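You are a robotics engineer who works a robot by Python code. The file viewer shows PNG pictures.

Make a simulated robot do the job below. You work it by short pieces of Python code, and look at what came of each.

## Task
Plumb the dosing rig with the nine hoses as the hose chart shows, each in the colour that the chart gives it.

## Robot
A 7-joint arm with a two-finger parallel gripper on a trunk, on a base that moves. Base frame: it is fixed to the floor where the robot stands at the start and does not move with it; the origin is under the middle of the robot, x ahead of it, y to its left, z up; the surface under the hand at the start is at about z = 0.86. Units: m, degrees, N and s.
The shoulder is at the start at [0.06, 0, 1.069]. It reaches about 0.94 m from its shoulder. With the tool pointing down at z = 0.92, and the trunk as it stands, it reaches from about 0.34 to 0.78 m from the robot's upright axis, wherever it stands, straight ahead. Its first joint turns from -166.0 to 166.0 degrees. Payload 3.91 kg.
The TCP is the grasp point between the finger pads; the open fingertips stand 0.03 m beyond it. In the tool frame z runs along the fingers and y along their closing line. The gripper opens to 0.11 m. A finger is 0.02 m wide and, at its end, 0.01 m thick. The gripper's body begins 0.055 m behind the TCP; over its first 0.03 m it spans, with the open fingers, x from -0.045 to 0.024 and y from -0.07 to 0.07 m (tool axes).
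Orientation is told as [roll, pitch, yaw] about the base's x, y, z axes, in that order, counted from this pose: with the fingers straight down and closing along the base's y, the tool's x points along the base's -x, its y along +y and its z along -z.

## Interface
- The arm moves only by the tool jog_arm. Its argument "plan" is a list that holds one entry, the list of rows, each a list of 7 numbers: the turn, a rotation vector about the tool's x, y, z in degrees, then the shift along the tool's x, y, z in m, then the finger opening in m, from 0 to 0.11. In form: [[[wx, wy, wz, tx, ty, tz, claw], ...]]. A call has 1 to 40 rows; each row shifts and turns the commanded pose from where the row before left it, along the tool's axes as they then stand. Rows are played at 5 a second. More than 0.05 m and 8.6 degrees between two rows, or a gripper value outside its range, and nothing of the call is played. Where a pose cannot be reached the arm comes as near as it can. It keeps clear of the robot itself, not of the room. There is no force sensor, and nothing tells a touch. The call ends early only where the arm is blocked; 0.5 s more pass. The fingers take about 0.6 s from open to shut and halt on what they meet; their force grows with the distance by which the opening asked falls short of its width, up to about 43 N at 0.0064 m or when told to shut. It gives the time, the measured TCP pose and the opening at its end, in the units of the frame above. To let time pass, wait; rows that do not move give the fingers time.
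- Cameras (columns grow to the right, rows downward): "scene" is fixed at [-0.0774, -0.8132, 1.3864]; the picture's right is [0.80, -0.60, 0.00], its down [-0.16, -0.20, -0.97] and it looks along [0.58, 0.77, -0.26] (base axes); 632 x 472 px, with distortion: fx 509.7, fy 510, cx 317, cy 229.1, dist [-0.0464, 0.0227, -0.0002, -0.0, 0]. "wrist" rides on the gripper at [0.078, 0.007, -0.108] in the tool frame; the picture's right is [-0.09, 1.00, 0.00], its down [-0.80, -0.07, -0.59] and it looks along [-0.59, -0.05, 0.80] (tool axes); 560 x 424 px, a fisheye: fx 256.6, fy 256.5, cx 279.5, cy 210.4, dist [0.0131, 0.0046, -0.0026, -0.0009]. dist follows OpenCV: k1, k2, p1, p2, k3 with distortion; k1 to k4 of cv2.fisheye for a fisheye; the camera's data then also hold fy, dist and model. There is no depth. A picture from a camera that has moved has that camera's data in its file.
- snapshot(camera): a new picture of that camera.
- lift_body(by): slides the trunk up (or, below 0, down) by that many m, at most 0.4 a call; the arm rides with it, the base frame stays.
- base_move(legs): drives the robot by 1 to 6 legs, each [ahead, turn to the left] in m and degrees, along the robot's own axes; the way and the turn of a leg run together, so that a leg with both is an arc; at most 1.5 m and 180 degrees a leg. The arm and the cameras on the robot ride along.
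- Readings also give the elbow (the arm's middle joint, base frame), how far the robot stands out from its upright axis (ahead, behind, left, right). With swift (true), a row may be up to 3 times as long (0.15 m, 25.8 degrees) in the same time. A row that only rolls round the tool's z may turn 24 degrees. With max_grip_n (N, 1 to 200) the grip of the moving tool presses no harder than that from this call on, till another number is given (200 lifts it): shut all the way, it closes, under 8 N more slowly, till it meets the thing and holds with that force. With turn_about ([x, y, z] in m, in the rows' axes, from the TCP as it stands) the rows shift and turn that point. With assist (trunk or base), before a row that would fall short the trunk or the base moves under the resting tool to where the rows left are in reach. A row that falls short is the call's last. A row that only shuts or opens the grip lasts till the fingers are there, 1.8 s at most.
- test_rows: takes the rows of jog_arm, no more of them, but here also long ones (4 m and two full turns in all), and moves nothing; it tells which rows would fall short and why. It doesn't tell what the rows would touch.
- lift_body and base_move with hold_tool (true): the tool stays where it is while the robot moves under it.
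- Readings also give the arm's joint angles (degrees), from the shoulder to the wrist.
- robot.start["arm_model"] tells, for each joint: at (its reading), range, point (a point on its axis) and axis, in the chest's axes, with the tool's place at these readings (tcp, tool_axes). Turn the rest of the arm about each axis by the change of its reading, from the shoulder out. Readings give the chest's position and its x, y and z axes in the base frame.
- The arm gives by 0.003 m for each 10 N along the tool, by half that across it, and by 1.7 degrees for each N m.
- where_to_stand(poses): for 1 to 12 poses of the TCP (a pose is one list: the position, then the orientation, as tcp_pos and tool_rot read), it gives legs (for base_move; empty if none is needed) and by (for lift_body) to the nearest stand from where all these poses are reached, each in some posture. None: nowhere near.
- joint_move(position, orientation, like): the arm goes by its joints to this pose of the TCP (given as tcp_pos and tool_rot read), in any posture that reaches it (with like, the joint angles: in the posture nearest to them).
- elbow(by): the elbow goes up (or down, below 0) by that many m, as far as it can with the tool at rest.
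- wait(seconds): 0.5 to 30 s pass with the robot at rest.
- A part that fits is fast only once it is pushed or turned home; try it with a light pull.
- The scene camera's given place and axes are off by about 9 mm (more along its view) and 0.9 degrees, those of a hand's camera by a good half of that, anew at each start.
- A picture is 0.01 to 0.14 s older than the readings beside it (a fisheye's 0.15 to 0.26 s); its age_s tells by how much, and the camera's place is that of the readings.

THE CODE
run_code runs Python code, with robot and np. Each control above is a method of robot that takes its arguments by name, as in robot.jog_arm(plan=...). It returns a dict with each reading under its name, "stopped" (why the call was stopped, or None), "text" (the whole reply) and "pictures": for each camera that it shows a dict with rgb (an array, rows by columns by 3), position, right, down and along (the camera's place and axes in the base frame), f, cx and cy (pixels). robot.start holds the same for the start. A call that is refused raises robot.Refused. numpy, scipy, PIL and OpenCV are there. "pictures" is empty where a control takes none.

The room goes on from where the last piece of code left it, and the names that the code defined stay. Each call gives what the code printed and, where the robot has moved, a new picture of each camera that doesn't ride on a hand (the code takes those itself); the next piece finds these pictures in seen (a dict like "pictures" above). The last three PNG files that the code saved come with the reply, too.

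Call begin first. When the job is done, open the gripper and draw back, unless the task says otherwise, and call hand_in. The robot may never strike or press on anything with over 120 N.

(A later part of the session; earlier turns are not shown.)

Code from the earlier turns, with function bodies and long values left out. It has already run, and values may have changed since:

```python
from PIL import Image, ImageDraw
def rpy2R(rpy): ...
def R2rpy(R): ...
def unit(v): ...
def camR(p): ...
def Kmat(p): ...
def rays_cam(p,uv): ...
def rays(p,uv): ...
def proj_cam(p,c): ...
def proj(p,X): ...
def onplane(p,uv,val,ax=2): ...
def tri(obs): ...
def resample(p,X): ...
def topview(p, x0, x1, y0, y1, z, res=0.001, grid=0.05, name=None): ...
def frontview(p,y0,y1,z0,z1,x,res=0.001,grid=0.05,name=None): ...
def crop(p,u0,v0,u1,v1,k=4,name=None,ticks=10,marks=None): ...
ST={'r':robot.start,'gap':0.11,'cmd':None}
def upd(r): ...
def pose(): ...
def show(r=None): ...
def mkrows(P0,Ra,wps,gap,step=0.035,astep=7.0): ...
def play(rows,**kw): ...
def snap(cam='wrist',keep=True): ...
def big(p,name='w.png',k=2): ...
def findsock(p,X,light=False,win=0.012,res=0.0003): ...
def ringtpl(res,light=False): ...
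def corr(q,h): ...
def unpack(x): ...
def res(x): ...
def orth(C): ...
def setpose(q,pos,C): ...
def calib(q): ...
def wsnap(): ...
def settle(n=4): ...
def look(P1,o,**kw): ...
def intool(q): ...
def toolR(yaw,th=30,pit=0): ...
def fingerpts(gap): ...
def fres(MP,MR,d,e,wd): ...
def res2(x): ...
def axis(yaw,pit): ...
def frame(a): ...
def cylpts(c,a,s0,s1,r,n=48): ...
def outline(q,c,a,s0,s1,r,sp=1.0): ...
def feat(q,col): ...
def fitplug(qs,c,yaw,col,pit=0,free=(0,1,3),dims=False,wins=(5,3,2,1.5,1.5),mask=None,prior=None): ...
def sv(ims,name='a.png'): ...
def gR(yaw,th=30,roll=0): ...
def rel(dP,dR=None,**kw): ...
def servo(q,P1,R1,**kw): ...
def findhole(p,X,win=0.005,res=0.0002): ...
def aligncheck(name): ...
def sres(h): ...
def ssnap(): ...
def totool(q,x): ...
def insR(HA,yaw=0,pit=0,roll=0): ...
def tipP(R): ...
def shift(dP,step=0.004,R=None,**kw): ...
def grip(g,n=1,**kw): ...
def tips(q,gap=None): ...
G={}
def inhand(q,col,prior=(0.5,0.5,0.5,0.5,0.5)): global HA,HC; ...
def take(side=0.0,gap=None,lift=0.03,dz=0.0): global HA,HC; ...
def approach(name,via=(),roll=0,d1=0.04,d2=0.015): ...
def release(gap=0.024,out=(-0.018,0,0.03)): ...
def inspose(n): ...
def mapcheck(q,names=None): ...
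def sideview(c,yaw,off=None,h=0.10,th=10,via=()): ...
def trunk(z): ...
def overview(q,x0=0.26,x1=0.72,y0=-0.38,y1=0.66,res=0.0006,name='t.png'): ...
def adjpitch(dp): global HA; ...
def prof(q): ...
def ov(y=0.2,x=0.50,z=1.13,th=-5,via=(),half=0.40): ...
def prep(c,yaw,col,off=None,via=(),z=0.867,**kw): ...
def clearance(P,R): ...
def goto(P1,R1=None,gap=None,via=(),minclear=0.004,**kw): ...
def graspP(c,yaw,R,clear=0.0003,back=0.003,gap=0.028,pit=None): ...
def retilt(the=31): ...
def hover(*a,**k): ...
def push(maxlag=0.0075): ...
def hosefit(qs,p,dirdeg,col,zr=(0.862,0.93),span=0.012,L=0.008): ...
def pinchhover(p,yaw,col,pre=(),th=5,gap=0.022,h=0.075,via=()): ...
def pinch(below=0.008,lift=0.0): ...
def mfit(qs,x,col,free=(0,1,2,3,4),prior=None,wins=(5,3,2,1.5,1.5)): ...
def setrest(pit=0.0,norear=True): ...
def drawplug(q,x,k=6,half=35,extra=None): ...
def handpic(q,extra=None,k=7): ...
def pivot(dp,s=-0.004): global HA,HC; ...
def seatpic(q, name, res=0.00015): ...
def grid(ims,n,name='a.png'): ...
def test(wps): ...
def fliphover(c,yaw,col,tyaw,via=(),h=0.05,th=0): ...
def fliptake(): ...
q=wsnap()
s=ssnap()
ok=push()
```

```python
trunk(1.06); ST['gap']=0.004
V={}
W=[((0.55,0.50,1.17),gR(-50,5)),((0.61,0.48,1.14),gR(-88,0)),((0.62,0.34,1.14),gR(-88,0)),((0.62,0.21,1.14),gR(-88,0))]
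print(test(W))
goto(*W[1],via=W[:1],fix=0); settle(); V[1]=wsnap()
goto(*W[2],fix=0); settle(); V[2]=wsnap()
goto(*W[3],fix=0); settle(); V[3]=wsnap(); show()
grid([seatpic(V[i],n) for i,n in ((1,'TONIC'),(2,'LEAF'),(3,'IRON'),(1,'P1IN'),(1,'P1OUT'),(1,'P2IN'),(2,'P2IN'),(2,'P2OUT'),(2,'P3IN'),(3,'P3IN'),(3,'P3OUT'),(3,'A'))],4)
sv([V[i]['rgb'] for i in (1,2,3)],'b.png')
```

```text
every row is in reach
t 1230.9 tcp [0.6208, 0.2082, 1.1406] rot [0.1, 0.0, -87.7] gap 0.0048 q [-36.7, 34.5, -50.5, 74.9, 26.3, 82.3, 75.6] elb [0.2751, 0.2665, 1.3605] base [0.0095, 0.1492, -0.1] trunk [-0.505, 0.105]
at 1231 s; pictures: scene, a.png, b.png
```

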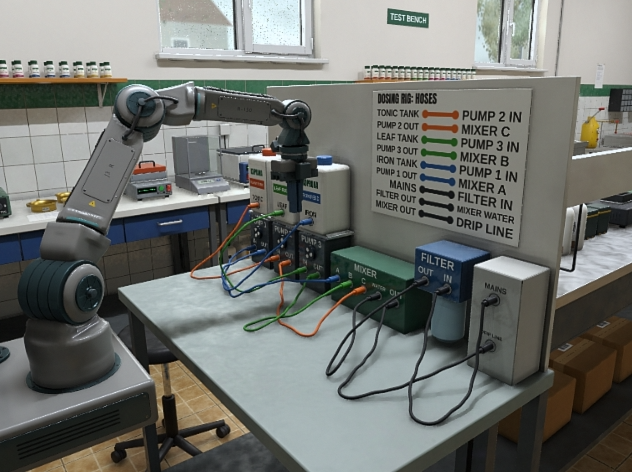

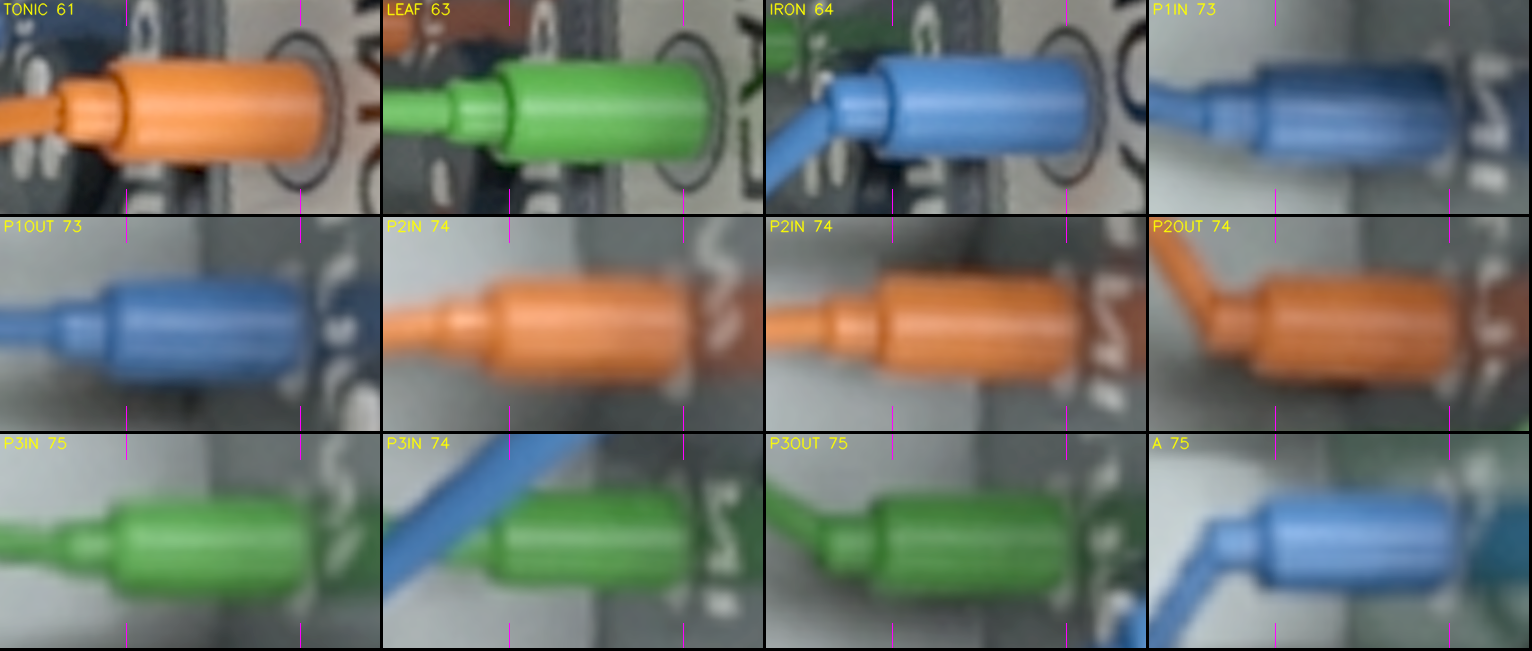

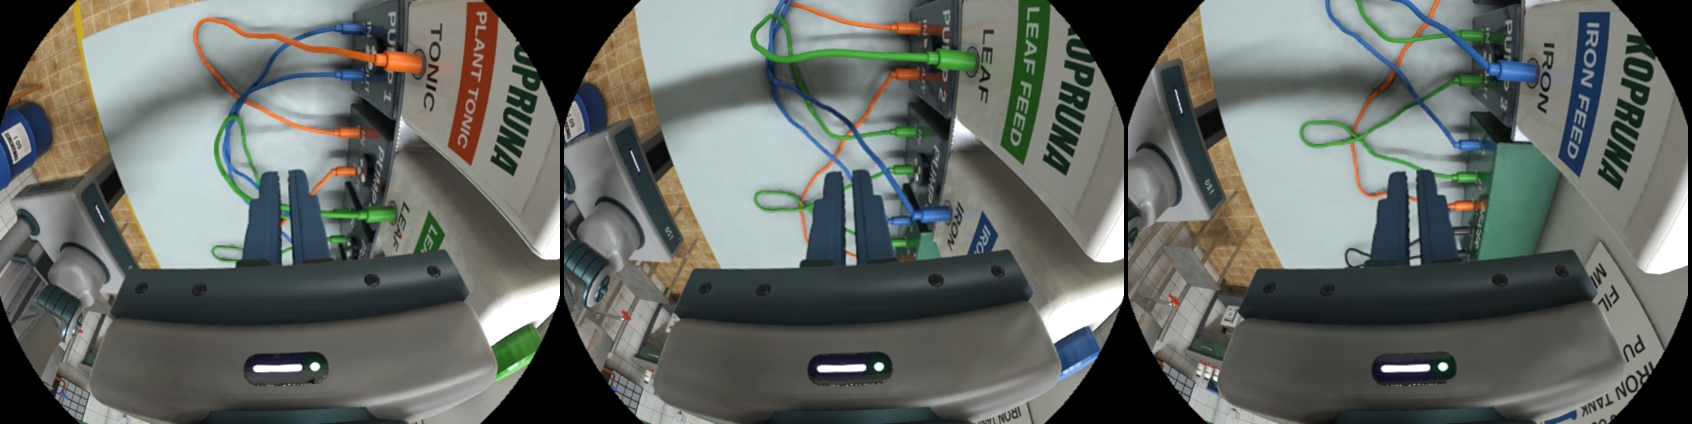

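```python
W=[((0.62,0.09,1.12),gR(-88,0)),((0.62,0.07,1.02),gR(-88,0)),((0.62,-0.03,1.03),gR(-88,0)),((0.62,-0.05,1.09),gR(-88,0)),((0.61,-0.20,1.09),gR(-88,0)),((0.58,-0.28,1.09),gR(-88,5))]
print(test(W))
goto(*W[1],via=W[:1],fix=0); settle(); V[4]=wsnap()
goto(*W[2],fix=0); settle(); V[5]=wsnap()
goto(*W[4],via=W[3:4],fix=0); settle(); V[6]=wsnap()
goto(*W[5],fix=0); settle(); V[7]=wsnap(); show()
grid([seatpic(V[i],n) for i,n in ((4,'A'),(4,'B'),(4,'C'),(5,'WATER'),(5,'MOUT'),(6,'FOUT'),(6,'FIN'),(7,'FIN'),(7,'MAINS'),(7,'DRIP'),(6,'MAINS'),(6,'DRIP'))],4)
sv([V[i]['rgb'] for i in (5,6,7)],'b.png')
```

```text
every row is in reach
t 1239.6 tcp [0.5803, -0.2821, 1.088] rot [0.0, -4.8, -88.0] gap 0.0048 q [21.1, 53.6, -47.1, 47.8, 33.4, 85.6, 34.1] elb [0.3535, 0.0073, 1.2661] base [0.0095, 0.1492, -0.1] trunk [-0.505, 0.105]
at 1240 s; pictures: scene, a.png, b.png
```

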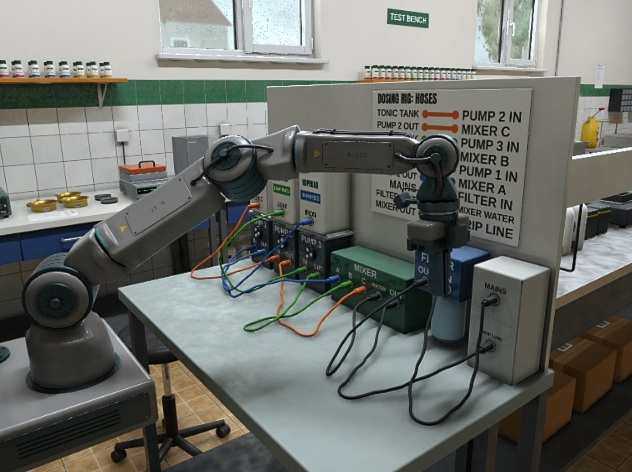

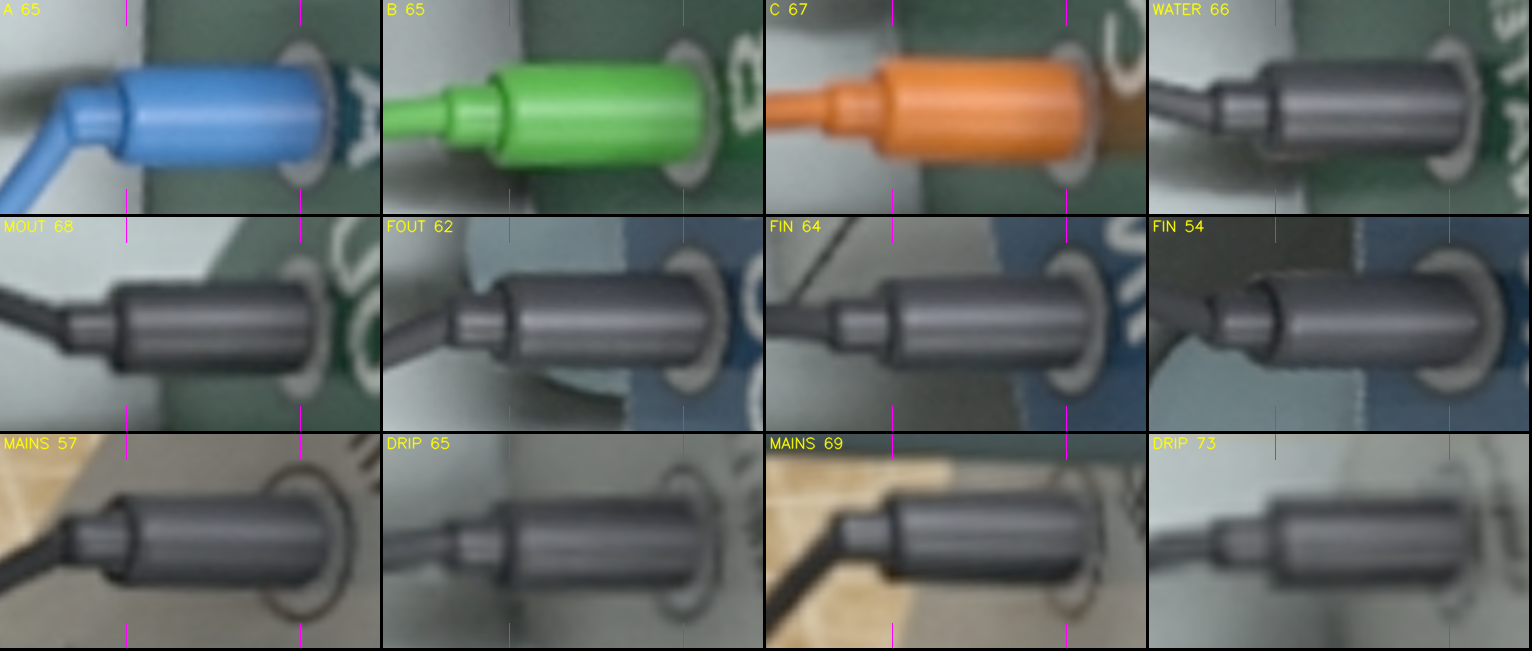

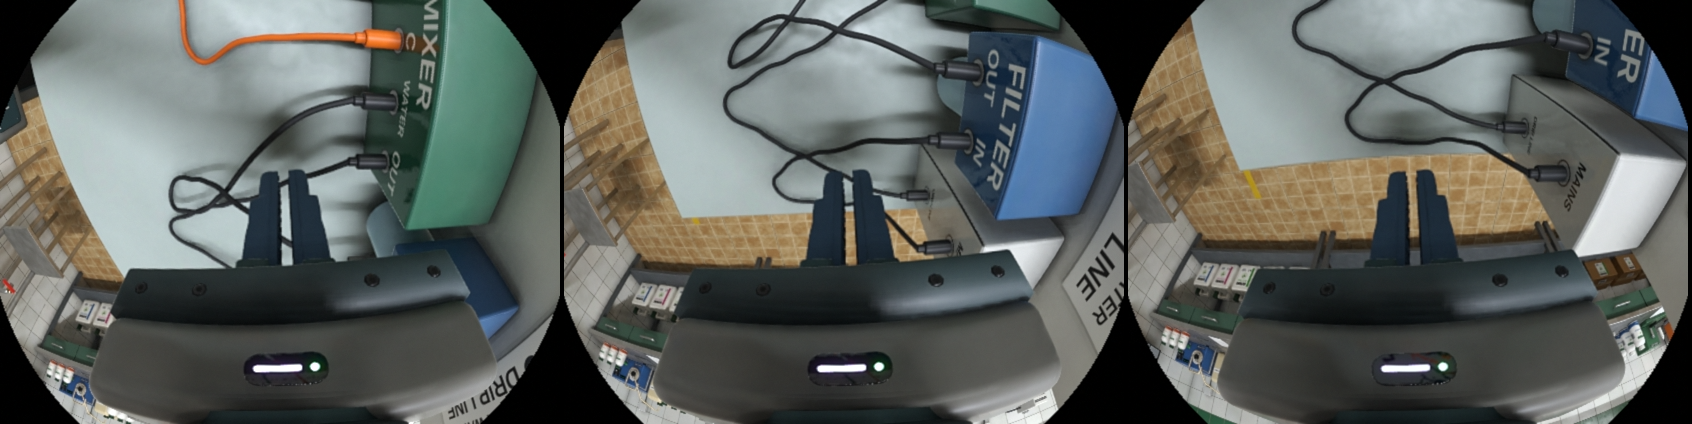

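```python
ST['gap']=0.11
goto((0.42,0.15,1.20),gR(0,20),via=[((0.50,-0.18,1.17),gR(-50,5))],fix=0); settle(); q=wsnap()
goto((0.38,0.25,1.25),gR(0,10),fix=0); upd(robot.wait(seconds=3)); show()
s=ssnap(); crop(s,180,180,520,440,4,'a.png'); crop(s,365,85,535,250,5,'b.png')
Image.fromarray(q['rgb'][::-1,::-1]).resize((1400,1060),Image.LANCZOS).save('c.png')
```

```text
t 1248.4 tcp [0.3802, 0.2501, 1.2498] rot [0.2, -10.1, 0.0] gap 0.11 q [-31.5, -14.4, -8.8, 108.0, -6.1, 77.0, 23.7] elb [0.0205, 0.1117, 1.4394] base [0.0095, 0.1492, -0.1] trunk [-0.505, 0.105]
at 1248 s; pictures: scene, a.png, b.png, c.png
```

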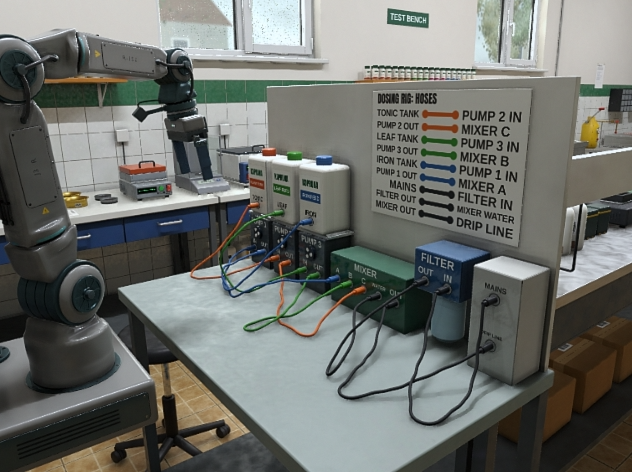

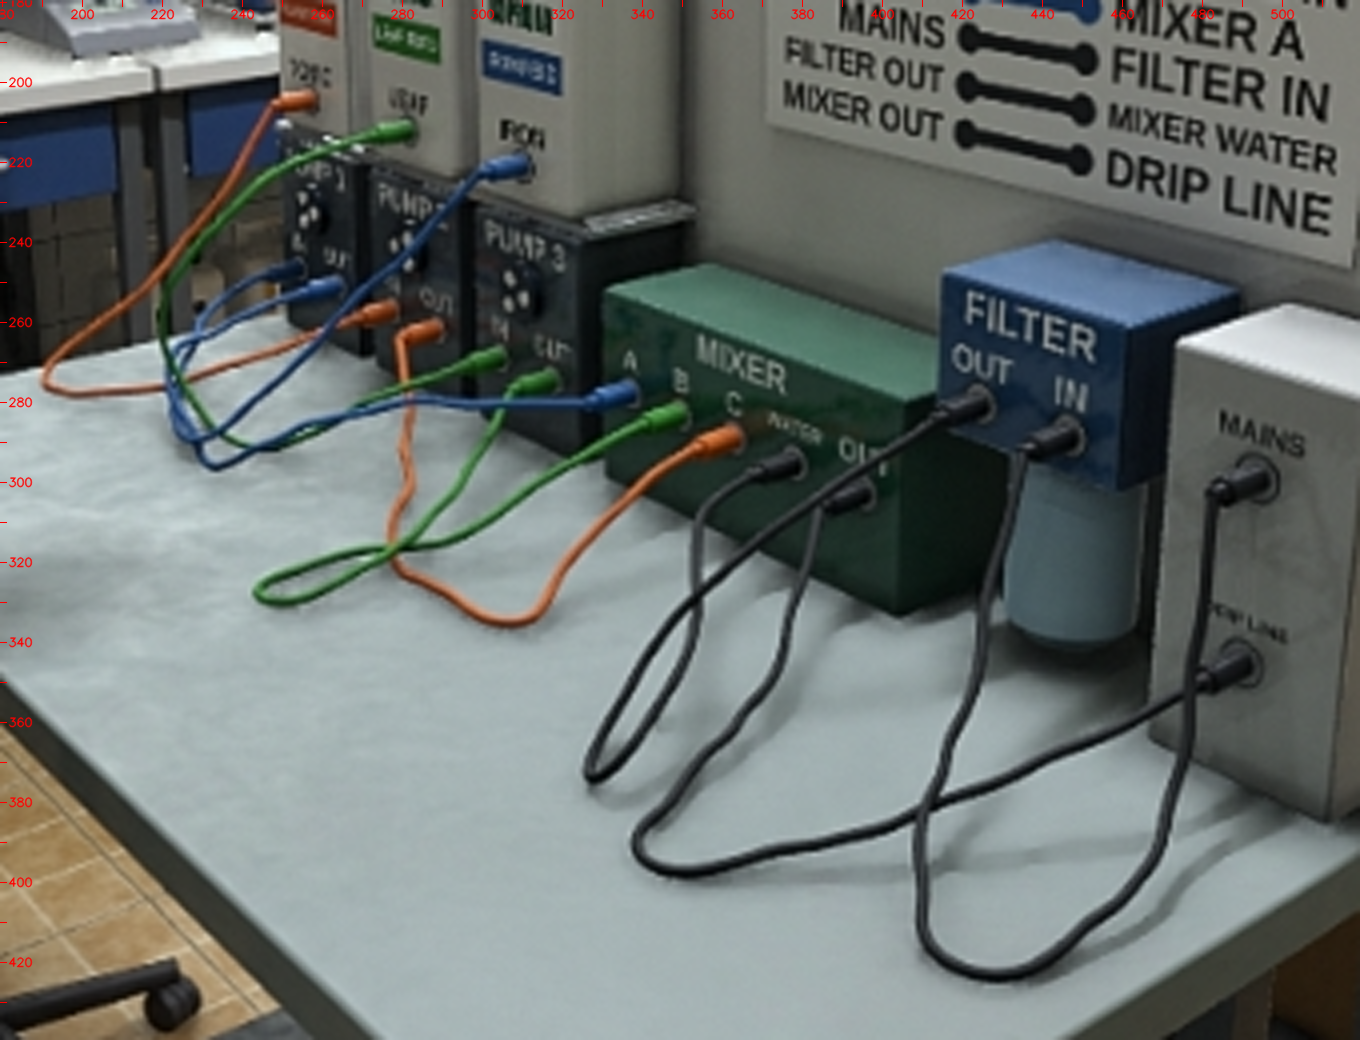

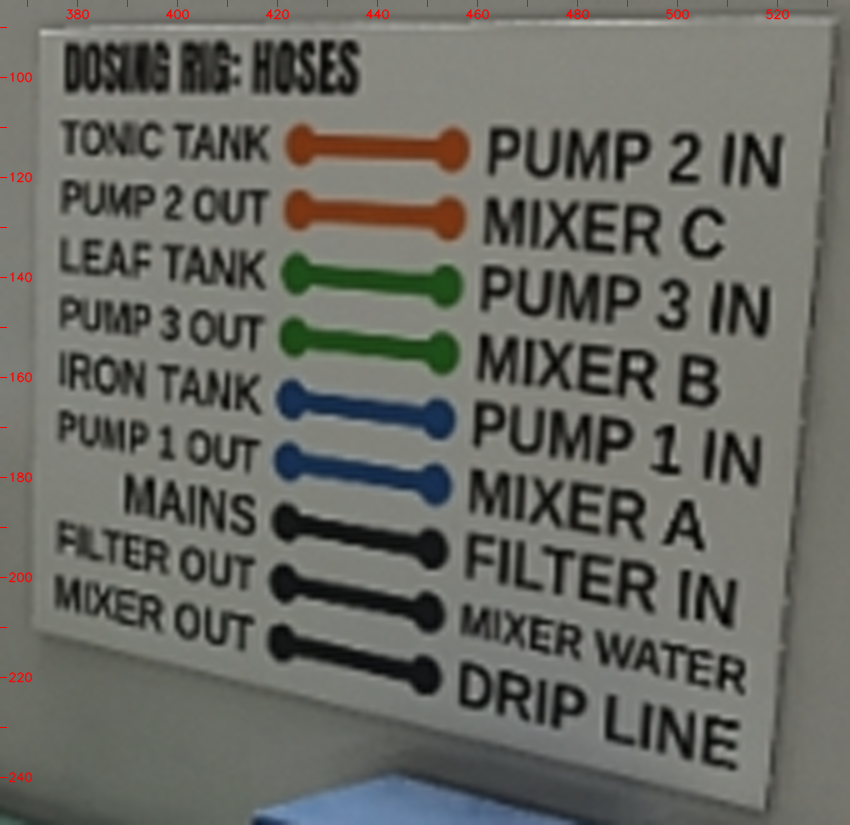

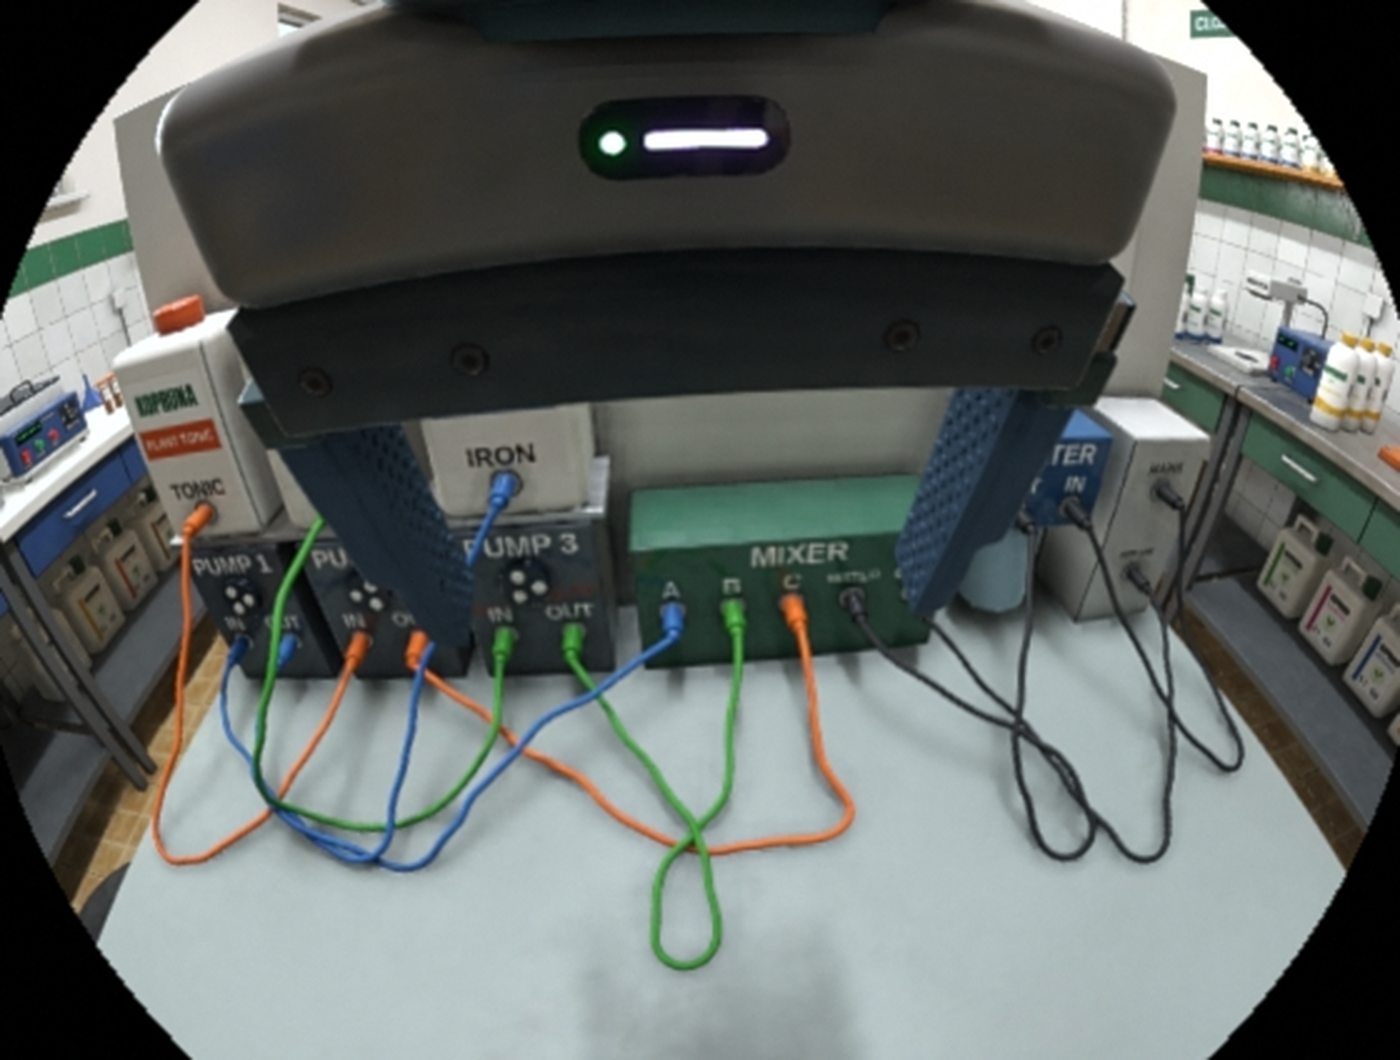

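Request:
hand_in()

```text
Handed in.
```

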